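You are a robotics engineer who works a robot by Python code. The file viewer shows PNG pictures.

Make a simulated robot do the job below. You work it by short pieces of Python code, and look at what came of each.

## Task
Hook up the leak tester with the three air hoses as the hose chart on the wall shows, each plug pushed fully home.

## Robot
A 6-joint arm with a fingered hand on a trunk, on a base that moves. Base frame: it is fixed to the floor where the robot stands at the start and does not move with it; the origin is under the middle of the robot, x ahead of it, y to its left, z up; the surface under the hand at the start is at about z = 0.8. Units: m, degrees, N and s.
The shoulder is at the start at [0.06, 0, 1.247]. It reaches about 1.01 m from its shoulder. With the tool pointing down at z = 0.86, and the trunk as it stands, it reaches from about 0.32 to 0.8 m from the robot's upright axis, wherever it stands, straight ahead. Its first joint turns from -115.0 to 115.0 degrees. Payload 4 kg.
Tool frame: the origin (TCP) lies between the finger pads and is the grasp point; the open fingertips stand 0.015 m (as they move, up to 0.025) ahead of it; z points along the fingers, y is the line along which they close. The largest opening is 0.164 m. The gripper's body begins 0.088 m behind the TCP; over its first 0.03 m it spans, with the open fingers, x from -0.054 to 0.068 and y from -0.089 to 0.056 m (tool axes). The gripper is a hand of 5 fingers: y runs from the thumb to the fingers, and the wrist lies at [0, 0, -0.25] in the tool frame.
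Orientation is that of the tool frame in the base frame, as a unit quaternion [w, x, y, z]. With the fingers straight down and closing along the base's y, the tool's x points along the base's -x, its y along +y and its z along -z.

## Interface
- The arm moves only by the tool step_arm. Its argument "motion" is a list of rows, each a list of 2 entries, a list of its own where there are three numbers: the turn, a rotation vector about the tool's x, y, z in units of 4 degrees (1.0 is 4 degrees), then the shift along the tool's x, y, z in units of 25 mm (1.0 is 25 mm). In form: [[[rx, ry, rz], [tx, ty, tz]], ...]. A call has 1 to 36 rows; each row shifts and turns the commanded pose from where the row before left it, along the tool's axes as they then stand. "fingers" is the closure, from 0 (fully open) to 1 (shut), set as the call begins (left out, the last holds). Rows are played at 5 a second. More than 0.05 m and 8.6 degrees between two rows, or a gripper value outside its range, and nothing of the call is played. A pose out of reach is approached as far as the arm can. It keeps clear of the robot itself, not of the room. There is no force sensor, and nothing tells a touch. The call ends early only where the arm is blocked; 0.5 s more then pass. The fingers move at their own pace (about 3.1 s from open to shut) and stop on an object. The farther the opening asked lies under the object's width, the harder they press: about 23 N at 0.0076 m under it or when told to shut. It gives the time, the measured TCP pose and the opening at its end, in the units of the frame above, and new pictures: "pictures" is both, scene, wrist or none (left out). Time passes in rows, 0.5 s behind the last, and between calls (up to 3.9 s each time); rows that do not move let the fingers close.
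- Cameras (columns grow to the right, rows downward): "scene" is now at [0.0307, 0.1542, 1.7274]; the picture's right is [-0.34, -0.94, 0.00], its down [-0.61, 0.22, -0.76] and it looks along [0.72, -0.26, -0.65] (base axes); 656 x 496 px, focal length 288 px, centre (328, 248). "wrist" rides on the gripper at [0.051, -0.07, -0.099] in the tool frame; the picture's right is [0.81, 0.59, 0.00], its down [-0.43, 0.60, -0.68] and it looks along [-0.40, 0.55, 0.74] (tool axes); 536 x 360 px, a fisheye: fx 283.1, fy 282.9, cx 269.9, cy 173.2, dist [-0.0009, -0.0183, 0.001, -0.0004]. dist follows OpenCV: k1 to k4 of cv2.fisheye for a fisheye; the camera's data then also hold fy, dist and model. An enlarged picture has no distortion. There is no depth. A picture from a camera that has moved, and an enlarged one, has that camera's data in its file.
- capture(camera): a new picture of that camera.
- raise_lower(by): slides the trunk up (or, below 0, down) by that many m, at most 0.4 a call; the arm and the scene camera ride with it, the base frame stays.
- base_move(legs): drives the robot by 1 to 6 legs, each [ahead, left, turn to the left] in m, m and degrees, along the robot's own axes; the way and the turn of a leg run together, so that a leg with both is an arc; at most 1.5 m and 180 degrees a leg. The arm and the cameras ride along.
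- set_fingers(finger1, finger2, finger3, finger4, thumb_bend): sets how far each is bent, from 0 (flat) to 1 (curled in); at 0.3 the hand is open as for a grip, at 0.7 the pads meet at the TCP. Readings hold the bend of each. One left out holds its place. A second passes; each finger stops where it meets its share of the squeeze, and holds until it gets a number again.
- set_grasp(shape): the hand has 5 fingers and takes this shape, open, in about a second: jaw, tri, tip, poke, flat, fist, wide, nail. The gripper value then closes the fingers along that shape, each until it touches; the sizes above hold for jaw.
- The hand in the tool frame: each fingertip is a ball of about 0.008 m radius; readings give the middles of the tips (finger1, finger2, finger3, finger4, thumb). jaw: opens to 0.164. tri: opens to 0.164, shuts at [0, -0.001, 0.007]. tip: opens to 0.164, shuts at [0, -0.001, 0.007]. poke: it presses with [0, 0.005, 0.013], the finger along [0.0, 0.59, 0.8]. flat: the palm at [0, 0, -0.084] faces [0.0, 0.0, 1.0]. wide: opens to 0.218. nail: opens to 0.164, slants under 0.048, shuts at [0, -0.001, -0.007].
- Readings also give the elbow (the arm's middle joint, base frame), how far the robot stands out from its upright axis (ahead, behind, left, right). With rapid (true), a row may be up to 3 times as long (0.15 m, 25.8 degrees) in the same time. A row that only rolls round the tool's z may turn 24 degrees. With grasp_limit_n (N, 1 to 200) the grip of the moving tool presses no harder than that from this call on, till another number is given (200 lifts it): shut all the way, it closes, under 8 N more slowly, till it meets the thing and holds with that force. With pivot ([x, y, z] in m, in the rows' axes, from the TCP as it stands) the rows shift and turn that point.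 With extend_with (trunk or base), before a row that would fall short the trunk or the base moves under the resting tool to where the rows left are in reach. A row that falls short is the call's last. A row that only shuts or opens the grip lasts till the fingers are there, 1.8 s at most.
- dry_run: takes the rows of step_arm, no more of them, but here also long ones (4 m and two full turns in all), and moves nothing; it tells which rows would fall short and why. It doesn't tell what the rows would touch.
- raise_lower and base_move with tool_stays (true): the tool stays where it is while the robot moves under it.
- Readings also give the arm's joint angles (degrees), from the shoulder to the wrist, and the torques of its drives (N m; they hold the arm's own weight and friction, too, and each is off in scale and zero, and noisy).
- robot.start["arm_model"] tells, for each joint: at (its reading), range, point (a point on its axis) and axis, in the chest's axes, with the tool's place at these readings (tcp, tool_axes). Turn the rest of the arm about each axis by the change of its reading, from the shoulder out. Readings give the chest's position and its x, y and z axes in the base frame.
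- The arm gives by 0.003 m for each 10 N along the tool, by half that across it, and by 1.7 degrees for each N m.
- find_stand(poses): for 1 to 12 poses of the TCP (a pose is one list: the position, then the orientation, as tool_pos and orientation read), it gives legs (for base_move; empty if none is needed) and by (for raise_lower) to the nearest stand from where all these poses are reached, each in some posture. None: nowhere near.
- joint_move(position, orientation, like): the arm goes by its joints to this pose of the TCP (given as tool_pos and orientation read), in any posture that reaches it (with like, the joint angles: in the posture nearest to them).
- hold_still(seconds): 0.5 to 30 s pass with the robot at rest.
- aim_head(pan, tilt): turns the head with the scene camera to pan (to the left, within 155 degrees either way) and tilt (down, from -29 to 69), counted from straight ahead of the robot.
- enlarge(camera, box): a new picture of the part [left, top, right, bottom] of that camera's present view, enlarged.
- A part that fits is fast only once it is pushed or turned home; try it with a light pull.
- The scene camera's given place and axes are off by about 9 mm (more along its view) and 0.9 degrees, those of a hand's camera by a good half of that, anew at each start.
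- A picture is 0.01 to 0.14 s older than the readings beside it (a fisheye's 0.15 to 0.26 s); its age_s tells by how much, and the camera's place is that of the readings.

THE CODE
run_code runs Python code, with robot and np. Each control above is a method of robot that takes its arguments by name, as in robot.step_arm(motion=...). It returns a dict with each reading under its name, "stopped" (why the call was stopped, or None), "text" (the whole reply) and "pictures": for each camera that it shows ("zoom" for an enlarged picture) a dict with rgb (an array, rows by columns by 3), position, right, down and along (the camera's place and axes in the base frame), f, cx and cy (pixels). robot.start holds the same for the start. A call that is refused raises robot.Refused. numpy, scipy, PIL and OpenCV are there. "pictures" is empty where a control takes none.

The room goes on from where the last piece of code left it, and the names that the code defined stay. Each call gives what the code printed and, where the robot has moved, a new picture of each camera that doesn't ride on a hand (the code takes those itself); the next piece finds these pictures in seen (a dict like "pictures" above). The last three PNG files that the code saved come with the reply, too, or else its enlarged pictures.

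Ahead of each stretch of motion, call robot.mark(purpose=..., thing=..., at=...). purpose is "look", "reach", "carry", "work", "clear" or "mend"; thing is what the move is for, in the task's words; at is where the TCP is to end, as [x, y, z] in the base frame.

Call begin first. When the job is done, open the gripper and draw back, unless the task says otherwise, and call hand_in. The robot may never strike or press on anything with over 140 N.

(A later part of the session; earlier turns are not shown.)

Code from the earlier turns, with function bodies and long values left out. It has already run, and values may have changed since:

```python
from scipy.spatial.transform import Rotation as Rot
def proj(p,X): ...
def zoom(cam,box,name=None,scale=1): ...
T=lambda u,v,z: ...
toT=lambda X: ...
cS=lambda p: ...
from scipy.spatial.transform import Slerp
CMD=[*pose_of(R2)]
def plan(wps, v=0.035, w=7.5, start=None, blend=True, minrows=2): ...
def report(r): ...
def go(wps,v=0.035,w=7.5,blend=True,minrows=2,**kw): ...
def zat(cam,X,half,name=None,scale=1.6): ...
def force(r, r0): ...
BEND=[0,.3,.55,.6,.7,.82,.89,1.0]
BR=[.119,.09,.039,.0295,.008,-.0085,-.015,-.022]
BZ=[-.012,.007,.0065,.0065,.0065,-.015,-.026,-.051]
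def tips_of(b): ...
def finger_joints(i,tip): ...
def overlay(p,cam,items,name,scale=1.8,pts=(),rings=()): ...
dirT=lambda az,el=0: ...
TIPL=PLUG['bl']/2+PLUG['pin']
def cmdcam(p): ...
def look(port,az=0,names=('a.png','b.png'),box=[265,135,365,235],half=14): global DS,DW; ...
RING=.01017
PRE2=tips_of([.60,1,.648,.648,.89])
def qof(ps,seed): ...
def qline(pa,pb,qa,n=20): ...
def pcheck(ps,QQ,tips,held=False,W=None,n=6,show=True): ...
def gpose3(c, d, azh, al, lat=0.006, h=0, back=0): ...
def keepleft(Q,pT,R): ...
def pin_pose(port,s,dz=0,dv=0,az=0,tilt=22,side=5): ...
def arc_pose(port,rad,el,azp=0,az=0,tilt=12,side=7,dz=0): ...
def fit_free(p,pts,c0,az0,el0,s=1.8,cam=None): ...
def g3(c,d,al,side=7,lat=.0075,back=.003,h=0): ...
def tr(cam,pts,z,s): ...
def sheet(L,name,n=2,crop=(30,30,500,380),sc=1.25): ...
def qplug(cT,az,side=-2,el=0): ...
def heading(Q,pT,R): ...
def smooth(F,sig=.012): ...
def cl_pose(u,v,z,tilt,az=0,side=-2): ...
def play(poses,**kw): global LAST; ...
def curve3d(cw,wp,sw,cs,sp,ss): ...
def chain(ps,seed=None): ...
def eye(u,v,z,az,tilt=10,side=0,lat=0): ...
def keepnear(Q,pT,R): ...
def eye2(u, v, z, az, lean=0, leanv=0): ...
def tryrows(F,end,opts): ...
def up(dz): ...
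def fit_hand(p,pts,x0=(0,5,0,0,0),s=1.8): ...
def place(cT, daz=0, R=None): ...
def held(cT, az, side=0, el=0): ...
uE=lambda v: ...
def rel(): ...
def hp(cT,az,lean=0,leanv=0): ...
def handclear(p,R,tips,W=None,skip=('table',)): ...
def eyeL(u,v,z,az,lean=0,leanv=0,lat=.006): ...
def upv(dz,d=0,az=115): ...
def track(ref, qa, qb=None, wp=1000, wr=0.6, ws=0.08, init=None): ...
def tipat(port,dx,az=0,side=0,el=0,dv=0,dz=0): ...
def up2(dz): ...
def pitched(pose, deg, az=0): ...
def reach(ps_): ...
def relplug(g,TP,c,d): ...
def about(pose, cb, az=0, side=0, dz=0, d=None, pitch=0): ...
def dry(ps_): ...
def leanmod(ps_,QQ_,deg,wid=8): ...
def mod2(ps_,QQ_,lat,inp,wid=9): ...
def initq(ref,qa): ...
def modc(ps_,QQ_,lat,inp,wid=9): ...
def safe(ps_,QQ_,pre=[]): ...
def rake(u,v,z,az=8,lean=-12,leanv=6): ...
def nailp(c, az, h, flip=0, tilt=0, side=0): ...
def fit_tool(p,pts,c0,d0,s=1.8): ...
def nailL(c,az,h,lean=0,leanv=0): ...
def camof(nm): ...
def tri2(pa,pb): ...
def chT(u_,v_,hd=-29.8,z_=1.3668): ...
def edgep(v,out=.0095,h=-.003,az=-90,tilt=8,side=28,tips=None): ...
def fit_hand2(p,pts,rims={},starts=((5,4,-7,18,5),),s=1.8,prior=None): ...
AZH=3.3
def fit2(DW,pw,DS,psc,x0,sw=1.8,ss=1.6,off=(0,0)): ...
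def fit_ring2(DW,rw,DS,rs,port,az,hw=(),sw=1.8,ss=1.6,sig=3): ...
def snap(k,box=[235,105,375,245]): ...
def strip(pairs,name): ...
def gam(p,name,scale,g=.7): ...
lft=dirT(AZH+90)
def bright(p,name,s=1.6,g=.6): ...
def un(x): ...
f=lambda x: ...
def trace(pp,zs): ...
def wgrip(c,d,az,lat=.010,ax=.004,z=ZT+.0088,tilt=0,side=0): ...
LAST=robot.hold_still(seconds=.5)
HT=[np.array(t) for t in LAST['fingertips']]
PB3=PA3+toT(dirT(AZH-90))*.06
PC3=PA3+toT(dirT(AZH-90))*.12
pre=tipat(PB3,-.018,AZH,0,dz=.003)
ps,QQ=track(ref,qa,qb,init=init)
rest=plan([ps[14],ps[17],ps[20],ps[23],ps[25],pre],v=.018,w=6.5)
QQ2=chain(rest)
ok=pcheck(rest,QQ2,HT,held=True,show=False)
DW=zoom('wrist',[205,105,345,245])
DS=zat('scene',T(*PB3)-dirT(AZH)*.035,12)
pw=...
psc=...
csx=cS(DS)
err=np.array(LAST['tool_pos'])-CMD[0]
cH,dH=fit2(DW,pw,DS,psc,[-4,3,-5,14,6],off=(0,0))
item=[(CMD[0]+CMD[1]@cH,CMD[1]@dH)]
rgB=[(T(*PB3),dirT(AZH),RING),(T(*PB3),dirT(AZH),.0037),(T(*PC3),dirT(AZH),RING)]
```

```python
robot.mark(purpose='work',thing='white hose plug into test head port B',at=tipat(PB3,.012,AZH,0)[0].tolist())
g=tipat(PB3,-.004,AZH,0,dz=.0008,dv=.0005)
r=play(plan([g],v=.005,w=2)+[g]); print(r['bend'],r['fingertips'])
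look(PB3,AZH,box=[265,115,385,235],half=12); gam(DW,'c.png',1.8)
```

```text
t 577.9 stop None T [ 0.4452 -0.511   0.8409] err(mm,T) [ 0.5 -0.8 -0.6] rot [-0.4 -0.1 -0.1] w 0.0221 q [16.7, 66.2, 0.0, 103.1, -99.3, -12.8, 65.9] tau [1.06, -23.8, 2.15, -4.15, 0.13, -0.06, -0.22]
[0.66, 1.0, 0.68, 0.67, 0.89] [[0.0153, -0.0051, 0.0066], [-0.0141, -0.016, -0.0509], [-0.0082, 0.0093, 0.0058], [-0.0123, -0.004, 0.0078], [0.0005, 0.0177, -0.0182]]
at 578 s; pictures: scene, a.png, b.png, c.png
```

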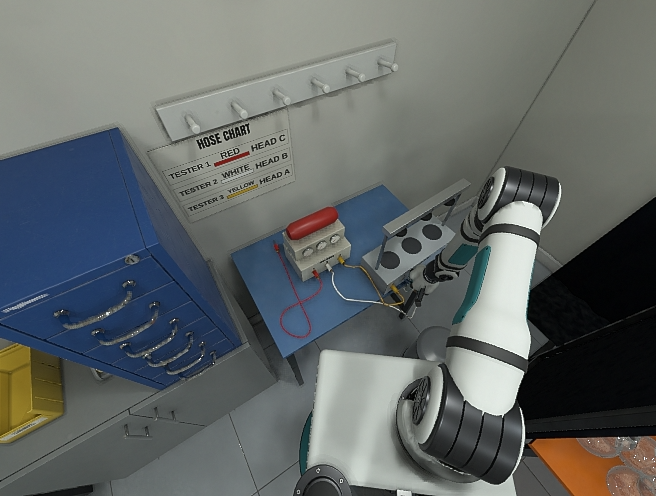

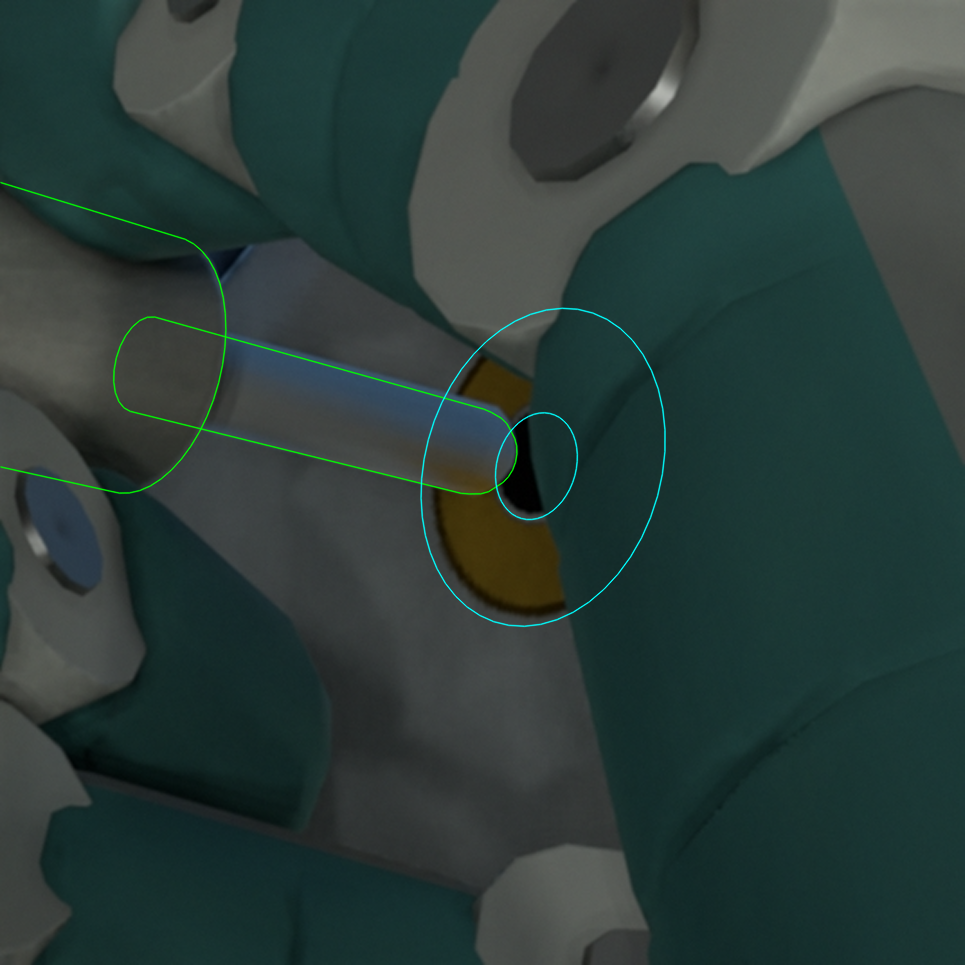

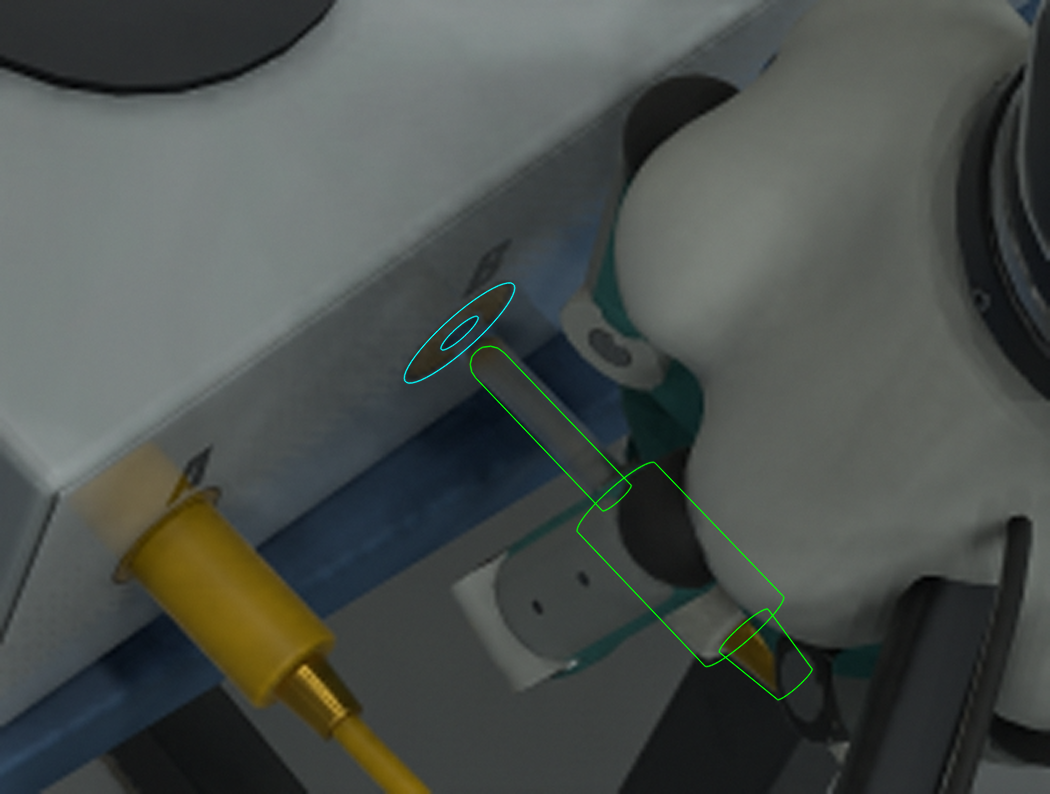

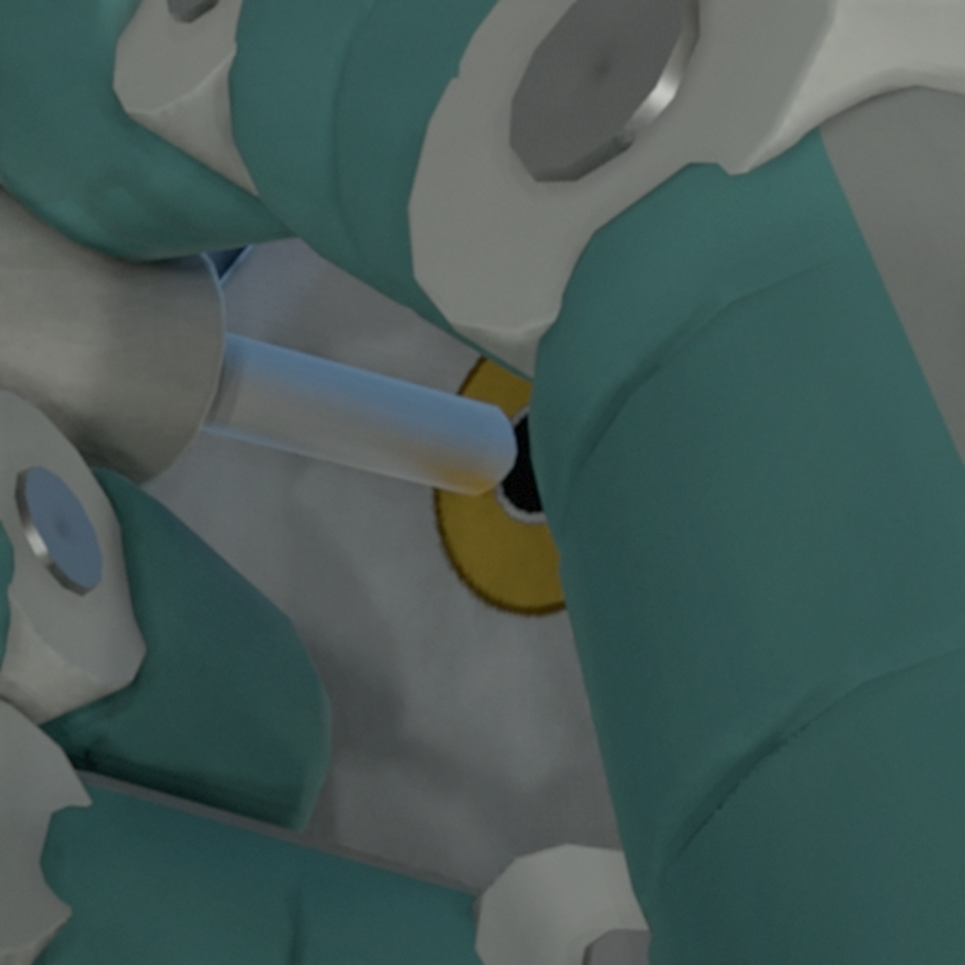

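```python
r0=LAST
ps=[tipat(PB3,dx,AZH,0,dz=.0002,dv=.0004) for dx in (-.0025,-.001,.0005,.002,.004,.006,.008,.010,.012,.0135,.0135)]
r=play(ps); print(r['bend'],r['fingertips'],force(r,r0))
look(PB3,AZH,box=[235,105,375,245],half=12); gam(DW,'c.png',1.8)
```

```text
t 580.6 stop None T [ 0.4612 -0.5106  0.841 ] err(mm,T) [-1.1 -1.2  0.1] rot [-0.3 -0.3 -0.2] w 0.0225 q [15.1, 66.8, 0.0, 101.4, -102.2, -12.8, 70.6] tau [-0.62, -24.81, 2.03, -5.77, 0.43, -1.18, -0.26]
[0.64, 1.0, 0.68, 0.68, 0.89] [[0.0192, -0.0028, 0.006], [-0.0133, -0.0169, -0.0484], [-0.0046, 0.0087, 0.0078], [-0.0109, -0.0042, 0.0071], [-0.0001, 0.0168, -0.018]] [5.2 1.  0.2]
at 581 s; pictures: scene, a.png, b.png, c.png
```

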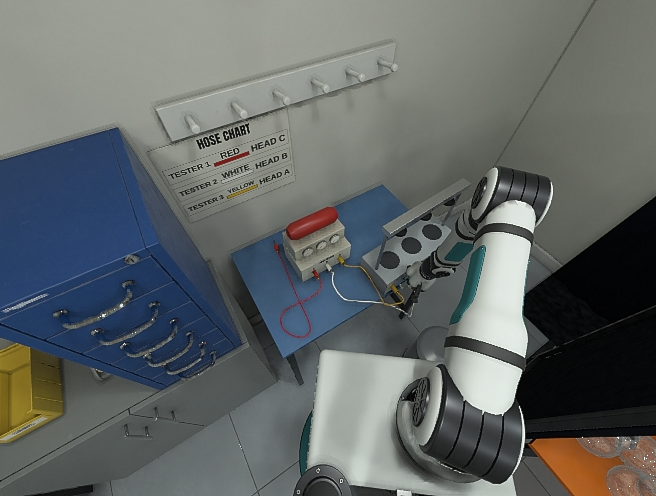

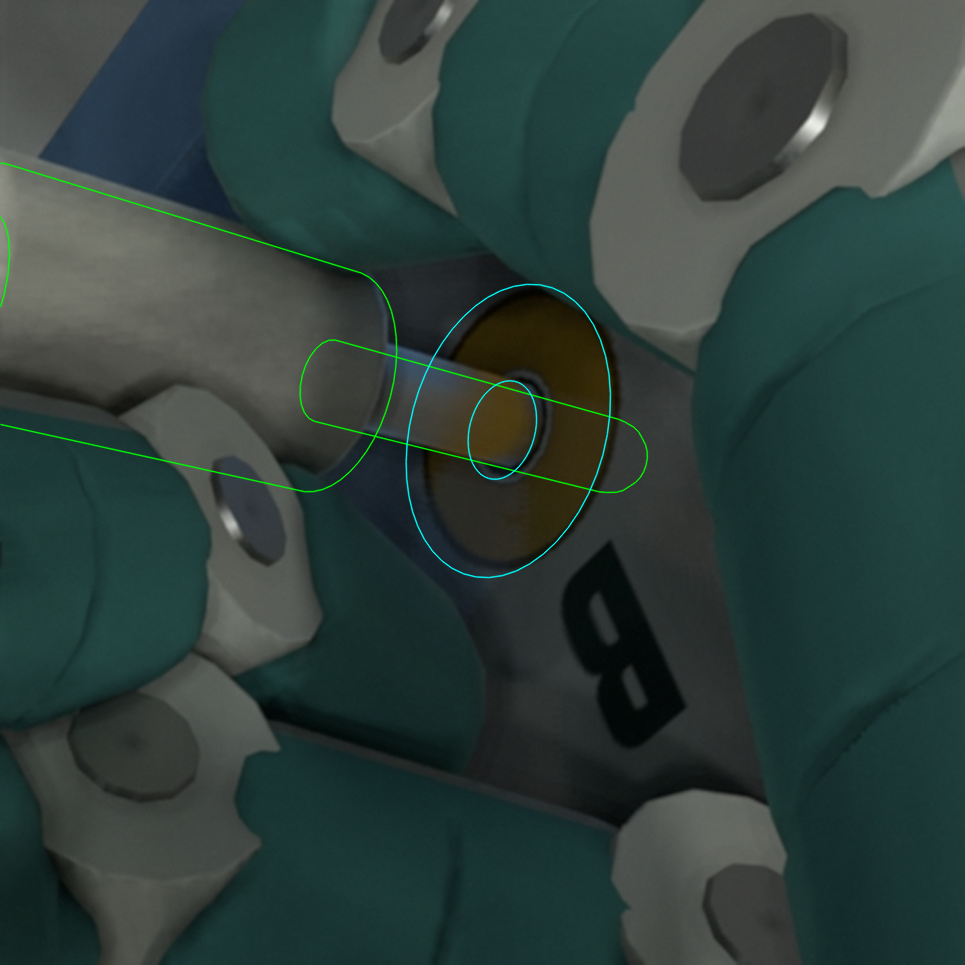

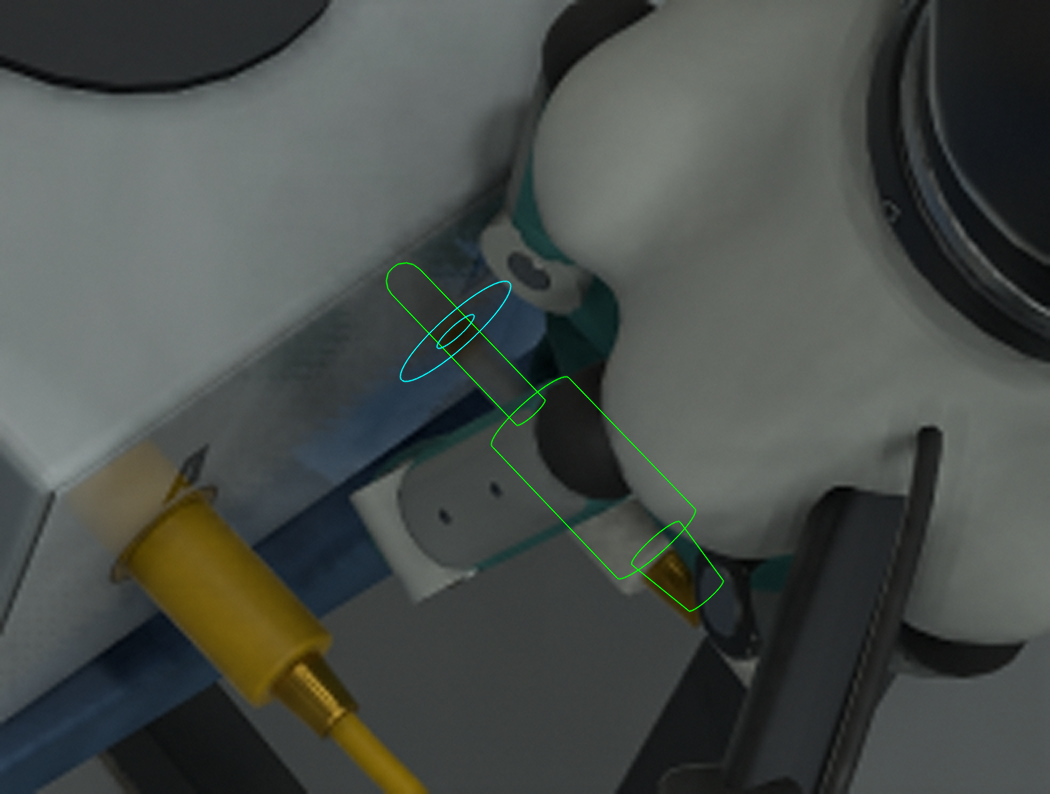

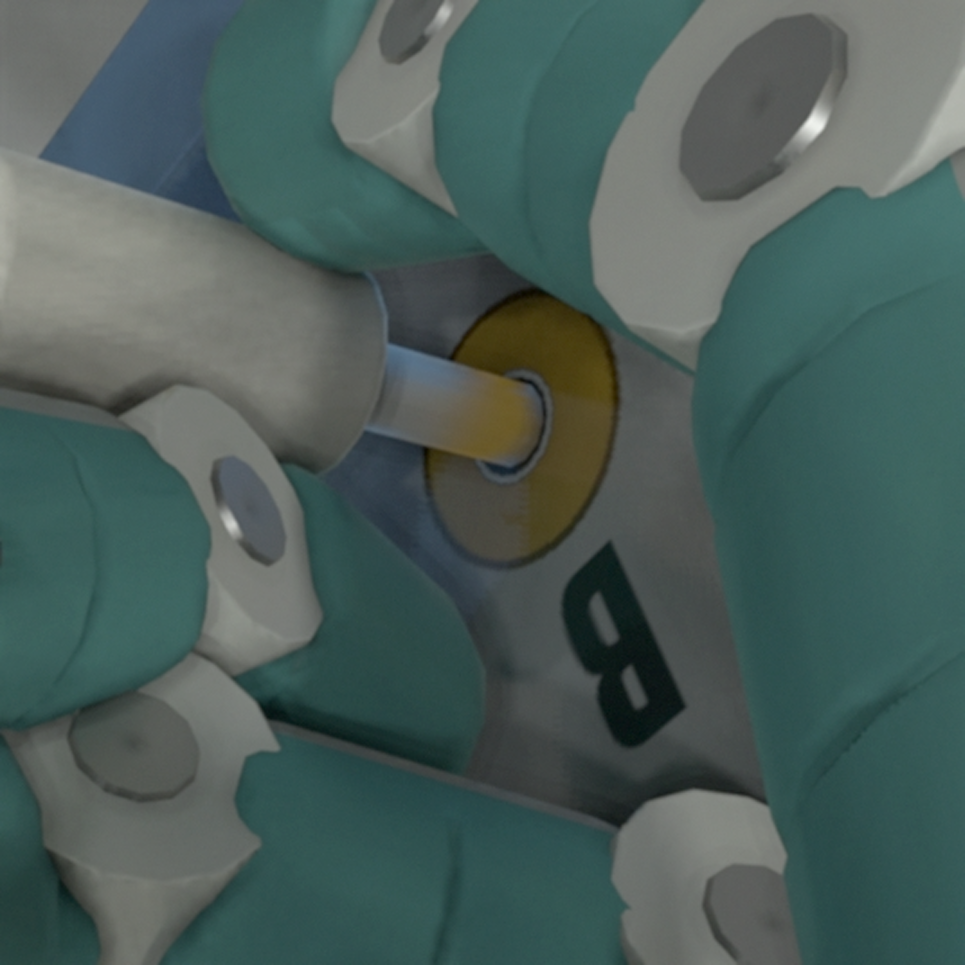

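```python
dep=.0112
c_in=T(*PB3)+dirT(AZH)*(dep-TIPL); d_in=dirT(AZH); s0=.0302-dep+.037
pp_=pin_pose(PB3,s0,dz=-.0005,dv=0,az=AZH,tilt=22,side=0)
print('rot',np.degrees(toT(Rot.from_matrix(pp_[1]@CMD[1].T).as_rotvec())).round(1),'shift',(toT(pp_[0]-CMD[0])*1000).round(1))
sl=Slerp([0,1],Rot.from_matrix([CMD[1],pp_[1]]))
mid=lambda s_,dv,dz:(CMD[0]+(pp_[0]-CMD[0])*s_+dirT(AZH+90)*dv+np.array([0,0,dz]),sl(s_).as_matrix())
ps=plan([mid(.2,-.002,.001),mid(.8,-.002,.0005),pp_],v=.007,w=3.5); QQ=chain(ps)
TP=[np.array(t) for t in tips_of([.605,1,.655,.635,.89])]; TP[1]=np.array(PRE2[1]); TP[4]=np.array([0,.0168,-.018])
ok=pcheck([tuple(CMD)]+ps,np.r_[[LAST['joint angles']],QQ],TP); print(QQ[::2].round(0))
def fing(ps,TP):
    for p_ in ps:
        o=[]
        for i in(0,2,3,4):
            t_=p_[0]+p_[1]@TP[i]-c_in; ax=t_@d_in; o.append((round(ax*1000),round(float(t_@lft*1000),1),round(float(t_[2]*1000),1)))
        print(o)
fing([tuple(CMD)]+ps,TP)
```

```text
rot [  4.5  -6.6 -12.3] shift [-35.7   1.3   2.1]
9 rows [('f2/head', (6, 1)), ('f1/plugA', (7, 1)), ('f3/table', (30, 1)), ('f2/discA', (38, 1)), ('f3/discB', (54, 1)), ('wrist/padA', (86, 1))]
qmin [  15.   67.    0.  101. -103.  -20.   54.] qmax [ 22.  67.   0. 106. -80. -13.  72.]
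[[0.462, -0.509, 0.841], [0.45, -0.511, 0.842], [0.432, -0.51, 0.843]]
every row is in reach
[[  15.   67.    0.  101. -103.  -13.   72.]
 [  17.   67.    0.  103.  -95.  -15.   65.]
 [  19.   67.    0.  105.  -86.  -17.   59.]
 [  21.   67.    0.  106.  -80.  -19.   55.]]
[(10, 25.0, -3.4), (16, -18.5, -1.7), (-7, -19.9, -7.8), (16, -9.9, 23.6)]
[(8, 24.6, -2.9), (14, -18.9, -1.3), (-8, -20.1, -7.6), (14, -10.4, 24.0)]
[(5, 23.9, -1.9), (10, -19.8, -0.6), (-13, -20.3, -7.1), (9, -11.5, 24.9)]
[(0, 23.9, -0.9), (3, -20.0, -0.1), (-19, -19.6, -7.1), (3, -12.0, 25.4)]
[(-5, 24.2, -0.2), (-3, -19.7, 0.1), (-26, -18.4, -7.4), (-4, -12.0, 25.7)]
[(-10, 24.5, 0.5), (-10, -19.4, 0.3), (-32, -17.3, -7.6), (-11, -12.0, 26.0)]
[(-14, 25.3, 1.1), (-16, -18.6, 0.4), (-38, -15.6, -7.9), (-17, -11.5, 26.1)]
[(-18, 26.5, 1.5), (-21, -17.4, 0.4), (-42, -13.7, -8.3), (-22, -10.4, 26.1)]
[(-19, 27.0, 1.6), (-22, -16.8, 0.3), (-44, -12.9, -8.4), (-24, -9.9, 26.1)]
at 581 s; pictures: scene
```

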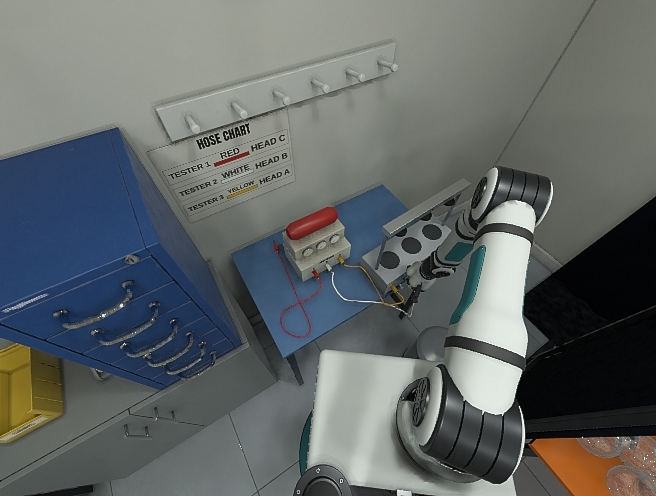

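```python
robot.mark(purpose='reach',thing='white plug: ferrule behind the barrel',at=pp_[0].tolist())
LAST=robot.set_fingers(finger1=.61,finger3=.655,finger4=.62); print(LAST['bend'],LAST['fingertips']); report(LAST)
r0=play(ps); print(r0['bend'],r0['fingertips'])
DW=zoom('wrist',[235,105,375,245]); overlay(DW,cmdcam(DW),[(c_in,d_in)],'a.png',rings=[(T(*PB3),dirT(AZH),RING)])
DS=zat('scene',T(*PB3)-dirT(AZH)*.025,14); overlay(DS,cS(DS),[(c_in,d_in)],'b.png',scale=1.6,rings=[(T(*PB3),dirT(AZH),RING)])
```

```text
[0.61, 1.0, 0.65, 0.62, 0.86] [[0.0258, -0.0037, 0.0068], [-0.0129, -0.0181, -0.0485], [-0.0075, 0.0152, 0.0075], [-0.0239, -0.007, 0.006], [0.0005, 0.0156, -0.0174]]
t 582.0 stop None T [ 0.4616 -0.5096  0.8409] err(mm,T) [-0.6 -0.2  0. ] rot [-0.2 -0.4 -0.2] w 0.0265 q [15.2, 66.8, 0.0, 101.3, -102.4, -13.0, 70.9] tau [-0.86, -24.58, 2.1, -4.77, 0.14, -0.94, -0.25]
t 584.1 stop None T [ 0.4274 -0.508   0.8428] err(mm,T) [ 0.9  0.1 -0.2] rot [ 0.  -0.3 -0.1] w 0.0291 q [21.8, 66.5, 0.0, 106.7, -79.1, -20.0, 53.6] tau [1.01, -22.55, 1.99, -3.58, 0.12, -0.22, -0.2]
[0.61, 1.0, 0.65, 0.62, 0.86] [[0.0251, -0.0085, 0.0055], [-0.0129, -0.0165, -0.0505], [-0.011, 0.0144, 0.0061], [-0.0239, -0.007, 0.006], [0.0002, 0.017, -0.0197]]
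at 584 s; pictures: scene, a.png, b.png
```

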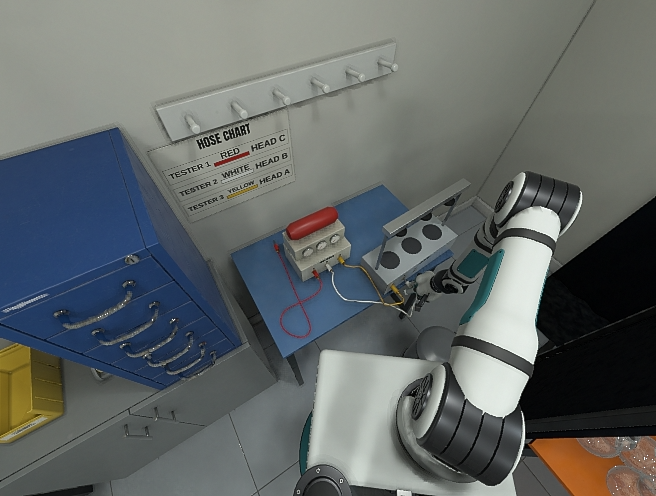

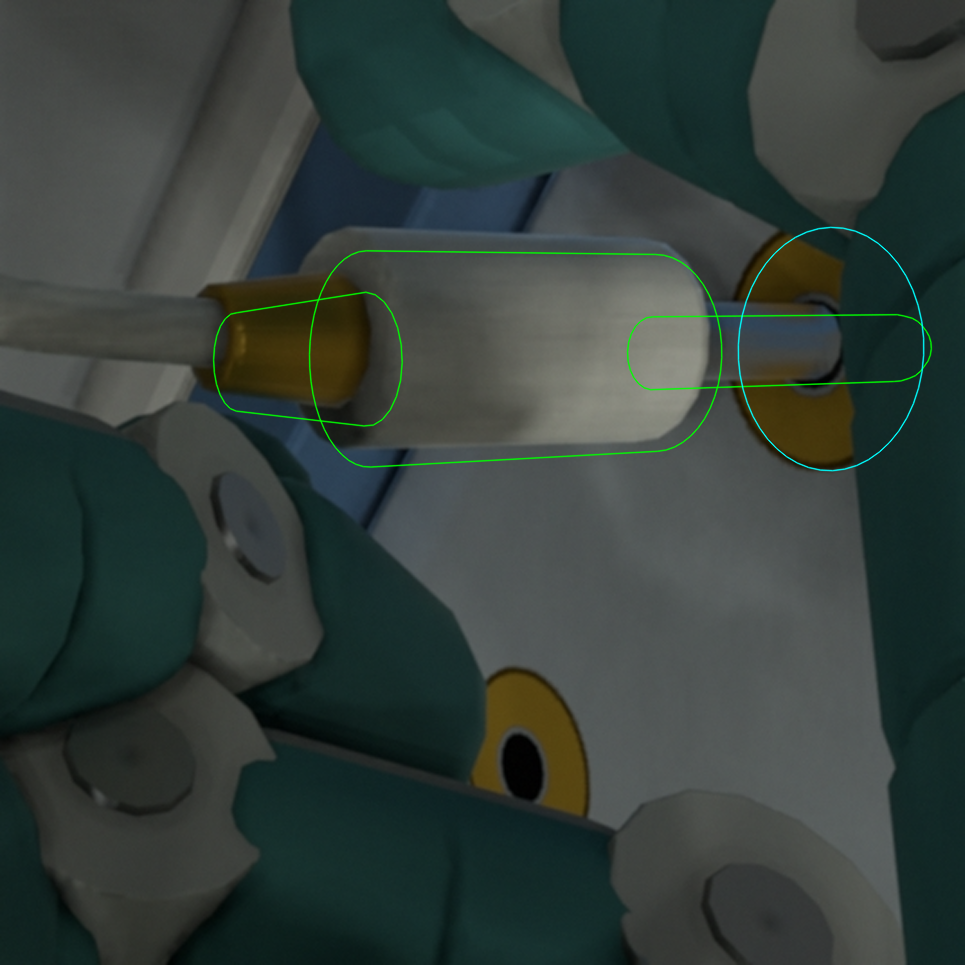

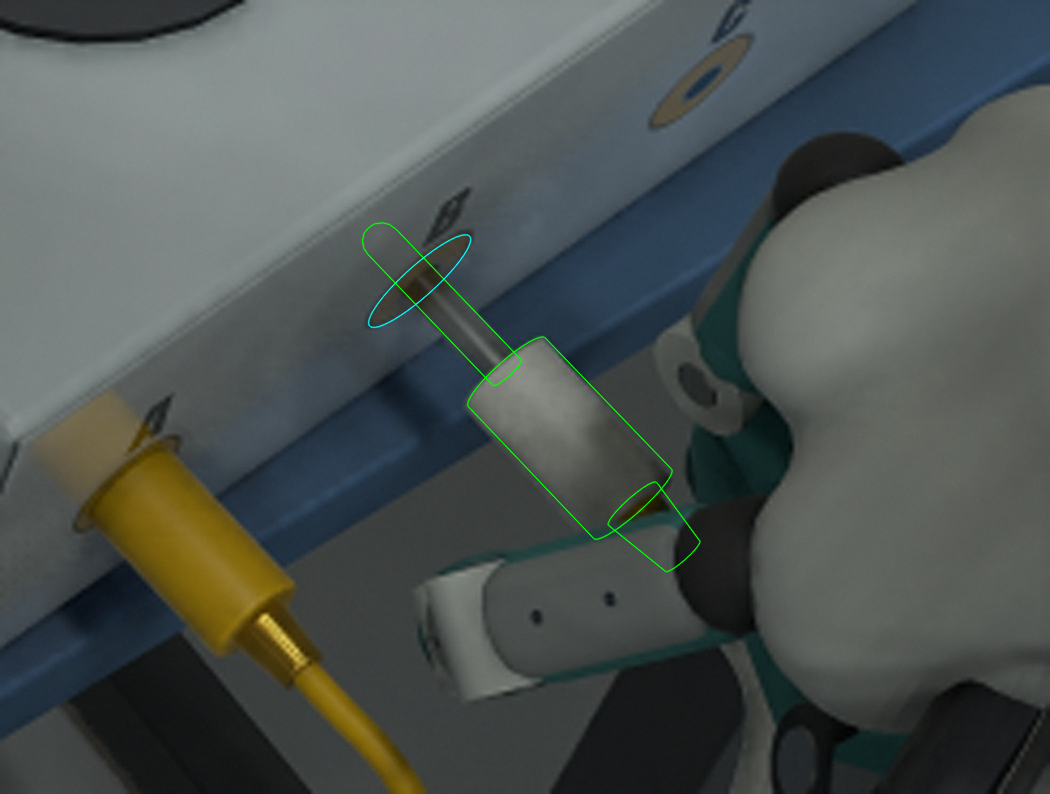

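```python
r0=play([pin_pose(PB3,s0,dz=-.0017,dv=.0003,az=AZH,tilt=22,side=0)])
LAST=robot.set_fingers(finger1=.72,finger3=.72); print(LAST['bend'],LAST['fingertips']); report(LAST); print(force(LAST,r0))
D2=zoom('wrist',[235,105,375,245],'b.png',1.8)
robot.mark(purpose='work',thing='white plug: push home in test head port B',at=pin_pose(PB3,.0225,az=AZH,tilt=22,side=0)[0].tolist())
homeB=[(T(*PB3)+dirT(AZH)*(.0302-TIPL),dirT(AZH))]
if LAST['bend'][0]>.665 and LAST['bend'][2]>.665:
    ps=[pin_pose(PB3,s_,dz=dz_,dv=-.0002,az=AZH,tilt=22,side=0) for s_,dz_ in zip(np.linspace(s0-.002,.026,12),np.linspace(-.0012,.0017,12))]
    r=play(ps); print(r['bend'],r['fingertips'],force(r,r0))
    DW=zoom('wrist',[235,105,375,245],'a.png',1.8)
    DS=zat('scene',T(*PB3)-dirT(AZH)*.015,12); bright(DS,'c.png')
```

```text
t 584.8 stop None T [ 0.4277 -0.5073  0.8422] err(mm,T) [1.2 0.5 0.4] rot [ 0.  -0.3 -0.1] w 0.0294 q [21.8, 66.7, 0.0, 106.5, -79.0, -20.0, 53.5] tau [1.24, -22.82, 2.04, -3.45, 0.27, -0.31, -0.28]
[0.67, 1.0, 0.72, 0.62, 0.86] [[0.012, -0.0043, 0.008], [-0.0138, -0.0165, -0.0527], [-0.0029, 0.0041, 0.0049], [-0.0239, -0.007, 0.006], [-0.0002, 0.0175, -0.0189]]
t 586.1 stop None T [ 0.4283 -0.5082  0.8411] err(mm,T) [ 1.8 -0.4 -0.7] rot [ 0.  -0.3 -0.1] w 0.0218 q [21.8, 66.7, 0.0, 106.5, -79.0, -20.0, 53.5] tau [1.39, -21.18, 1.98, -1.87, 0.08, -0.07, -0.3]
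[-1.7  1.8 -0.6]
t 589.2 stop None T [ 0.4506 -0.5063  0.8432] err(mm,T) [-5.9  0.2 -2. ] rot [ 0.1  0.4 -0.2] w 0.0233 q [18.7, 66.9, 0.0, 104.4, -81.7, -18.8, 59.8] tau [-3.71, -28.5, 2.09, -8.54, 0.59, -3.39, -0.21]
[0.72, 1.0, 0.66, 0.62, 0.86] [[-0.0005, -0.0128, 0.0026], [-0.0145, -0.0164, -0.05], [-0.0071, 0.0113, 0.0081], [-0.0239, -0.007, 0.006], [-0.0002, 0.0175, -0.0189]] [13.1  0.4  4.2]
at 589 s; pictures: scene, b.png, a.png, c.png
```

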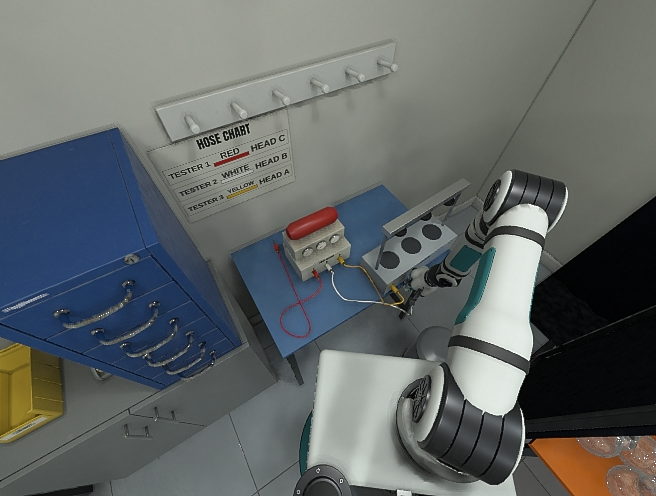

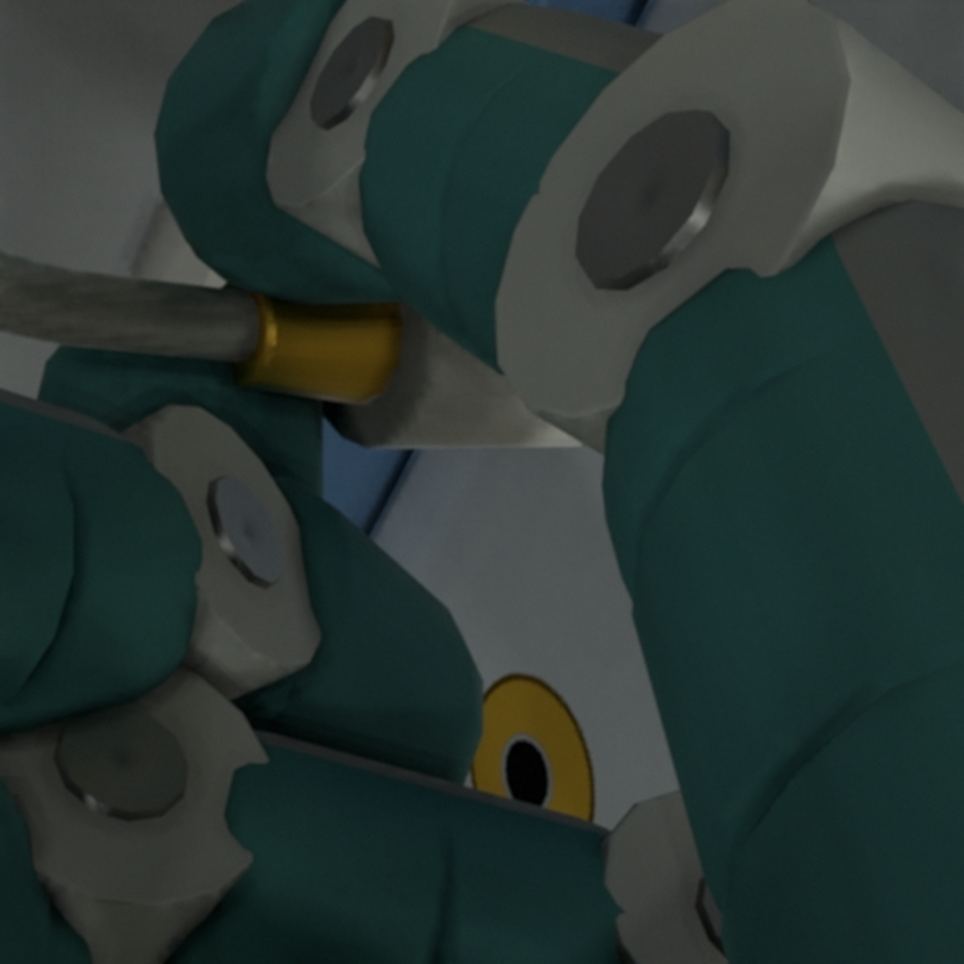

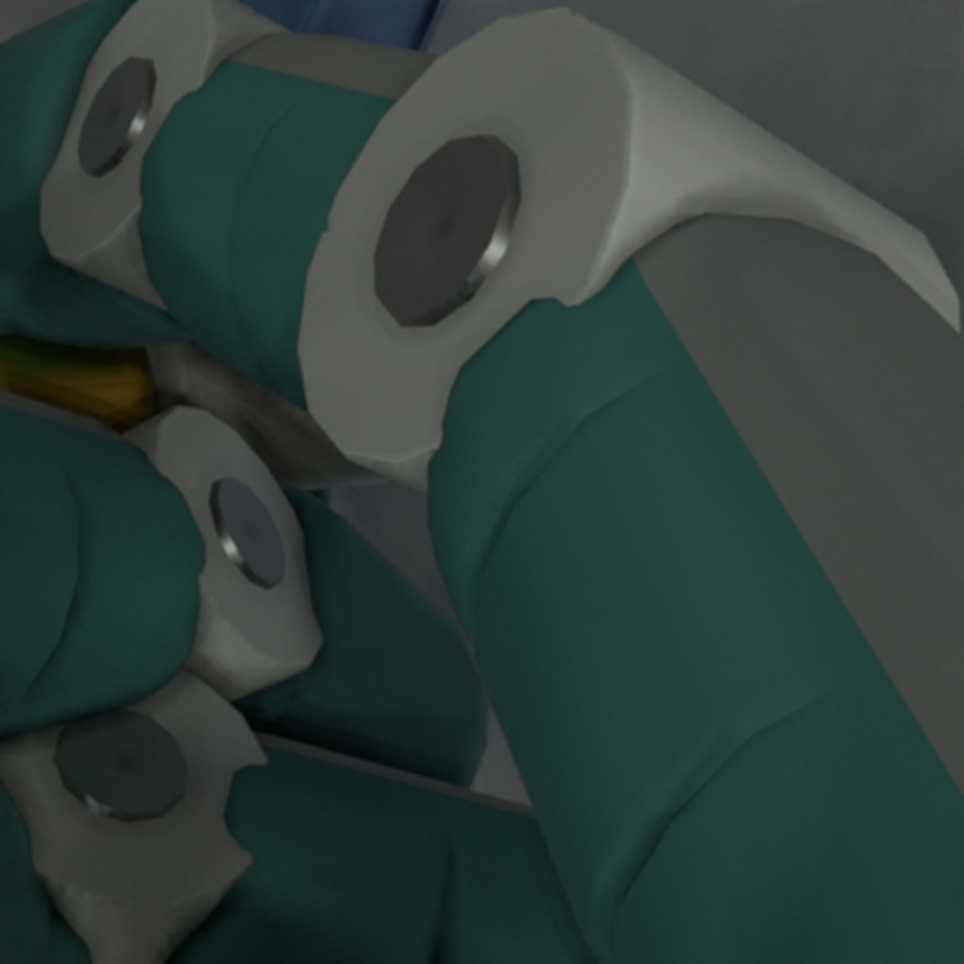

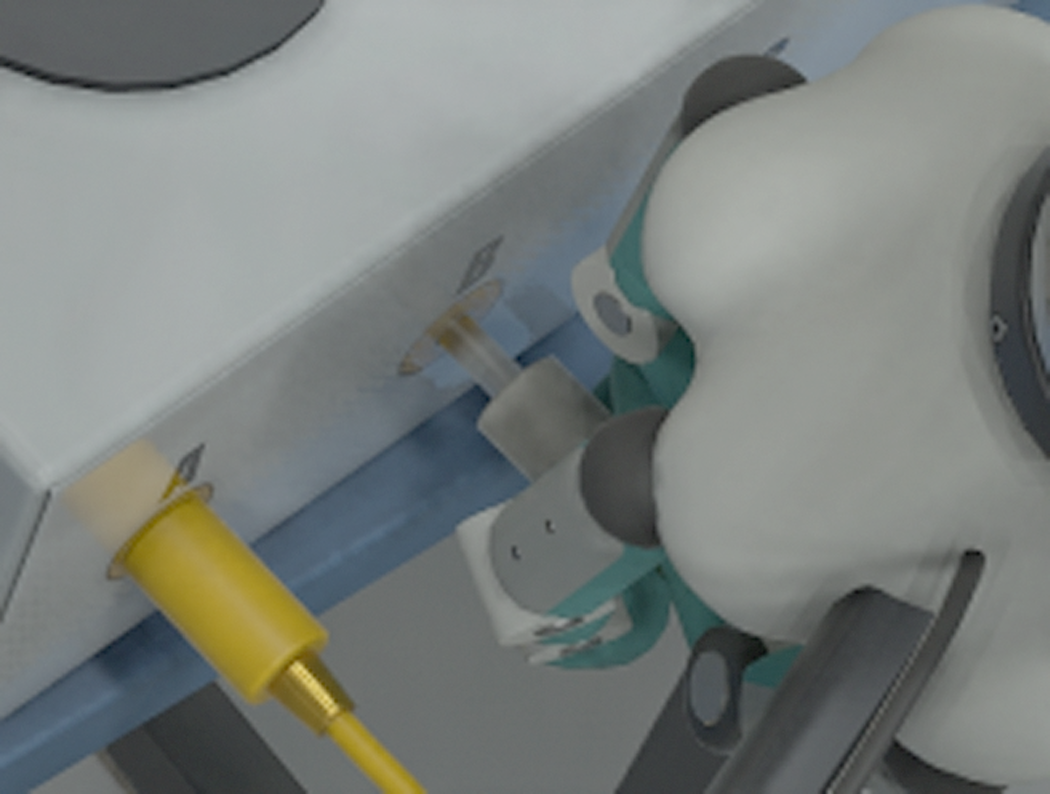

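```python
def segdist(a,b,c,d):
    s=np.linspace(0,1,21); A=a+np.outer(s,b-a); B=c+np.outer(s,d-c); return np.linalg.norm(A[:,None]-B[None],axis=2).min()
def fd(tips,i,j):
    A=finger_joints(i,tips[i]); B=finger_joints(j,tips[j]); return [[round(segdist(A[m],A[m+1],B[n],B[n+1])*1000,1) for n in(1,2)] for m in(1,2)]
tp=[np.array(t) for t in LAST['fingertips']]
for t3 in([-0.0029,0.0041,0.0049],[-.0054,.0076,.0075],[-0.0071,0.0113,0.0081],[-0.0102,-0.0029,0.0038]):
    tp[2]=np.array(t3); print(t3,'thumb-f3',fd(tp,4,2),'thumb-f2',fd(tp,4,1),'f2-f3',fd(tp,1,2))
print(np.round(finger_joints(4,tp[4]),4),np.round(finger_joints(2,np.array([-.0054,.0076,.0075])),4),np.round(finger_joints(1,tp[1]),4))
print(BEND,BR,BZ)
```

```text
[-0.0029, 0.0041, 0.0049] thumb-f3 [[np.float64(26.7), np.float64(25.4)], [np.float64(14.0), np.float64(14.4)]] thumb-f2 [[np.float64(15.2), np.float64(15.2)], [np.float64(16.3), np.float64(16.3)]] f2-f3 [[np.float64(30.3), np.float64(33.3)], [np.float64(32.0), np.float64(34.3)]]
[-0.0054, 0.0076, 0.0075] thumb-f3 [[np.float64(29.7), np.float64(29.0)], [np.float64(16.0), np.float64(16.4)]] thumb-f2 [[np.float64(15.2), np.float64(15.2)], [np.float64(16.3), np.float64(16.3)]] f2-f3 [[np.float64(32.2), np.float64(35.8)], [np.float64(34.2), np.float64(37.0)]]
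[-0.0071, 0.0113, 0.0081] thumb-f3 [[np.float64(33.8), np.float64(32.6)], [np.float64(19.0), np.float64(19.1)]] thumb-f2 [[np.float64(15.2), np.float64(15.2)], [np.float64(16.3), np.float64(16.3)]] f2-f3 [[np.float64(35.7), np.float64(38.8)], [np.float64(37.9), np.float64(40.2)]]
[-0.0102, -0.0029, 0.0038] thumb-f3 [[np.float64(25.2), np.float64(24.1)], [np.float64(17.6), np.float64(18.1)]] thumb-f2 [[np.float64(15.2), np.float64(15.2)], [np.float64(16.3), np.float64(16.3)]] f2-f3 [[np.float64(29.9), np.float64(32.8)], [np.float64(30.4), np.float64(32.8)]]
[[ 0.     -0.046  -0.085 ]
 [-0.     -0.0305 -0.038 ]
 [-0.0001 -0.0042 -0.0226]
 [-0.0002  0.0175 -0.0189]] [[-0.027   0.0372 -0.085 ]
 [-0.0224  0.0309 -0.0361]
 [-0.0136  0.0189 -0.0095]
 [-0.0054  0.0076  0.0075]] [[ 0.027   0.0372 -0.085 ]
 [ 0.0156  0.0225 -0.0391]
 [-0.0031 -0.0016 -0.0384]
 [-0.0145 -0.0164 -0.05  ]]
[0, 0.3, 0.55, 0.6, 0.7, 0.82, 0.89, 1.0] [0.119, 0.09, 0.039, 0.0295, 0.008, -0.0085, -0.015, -0.022] [-0.012, 0.007, 0.0065, 0.0065, 0.0065, -0.015, -0.026, -0.051]
at 589 s; pictures: none, as the robot has not moved
```

```python
g=pin_pose(PB3,.0515,dz=-.003,dv=.0005,az=AZH,tilt=22,side=0)
robot.mark(purpose='mend',thing='white plug: ferrule behind the barrel',at=g[0].tolist())
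LAST=robot.set_fingers(finger1=.625,finger3=.635,thumb_bend=.84); print(LAST['bend'],LAST['fingertips']); report(LAST)
r0=go([pin_pose(PB3,.036,dz=-.001,dv=0,az=AZH,tilt=22,side=0),g],v=.007); print(r0['bend'],r0['fingertips'])
DW=zoom('wrist',[235,105,375,245]); c2=T(*PB3)+dirT(AZH)*(.0152-TIPL); overlay(DW,cmdcam(DW),[(c2,d_in)],'a.png',rings=[(T(*PB3),dirT(AZH),RING)])
DS=zat('scene',T(*PB3)-dirT(AZH)*.025,12); overlay(DS,cS(DS),[(c2,d_in)],'c.png',scale=1.6,rings=[(T(*PB3),dirT(AZH),RING)])
```

```text
[0.63, 1.0, 0.63, 0.62, 0.84] [[0.0215, -0.0081, 0.0065], [-0.0125, -0.0173, -0.0492], [-0.0124, 0.0181, 0.0071], [-0.0239, -0.007, 0.006], [0.0006, 0.0136, -0.0129]]
t 590.5 stop None T [ 0.4567 -0.5077  0.845 ] err(mm,T) [ 0.2 -1.1 -0.2] rot [ 0.1 -0.2 -0.2] w 0.0226 q [18.5, 66.8, 0.0, 104.3, -81.5, -19.2, 59.7] tau [1.21, -23.09, 1.96, -3.68, 0.21, -0.31, -0.24]
t 592.2 stop None T [ 0.4309 -0.5074  0.8408] err(mm,T) [-0.1 -0.1  0.3] rot [ 0.1 -0.2 -0.2] w 0.0224 q [21.5, 67.0, 0.0, 105.9, -79.4, -19.9, 54.3] tau [1.11, -23.33, 2.05, -3.37, 0.13, -0.23, -0.2]
[0.62, 1.0, 0.63, 0.62, 0.85] [[0.023, -0.0079, 0.0063], [-0.0129, -0.0178, -0.0483], [-0.0132, 0.0176, 0.0073], [-0.0239, -0.007, 0.006], [0.0006, 0.0136, -0.0129]]
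at 592 s; pictures: scene, a.png, c.png
```

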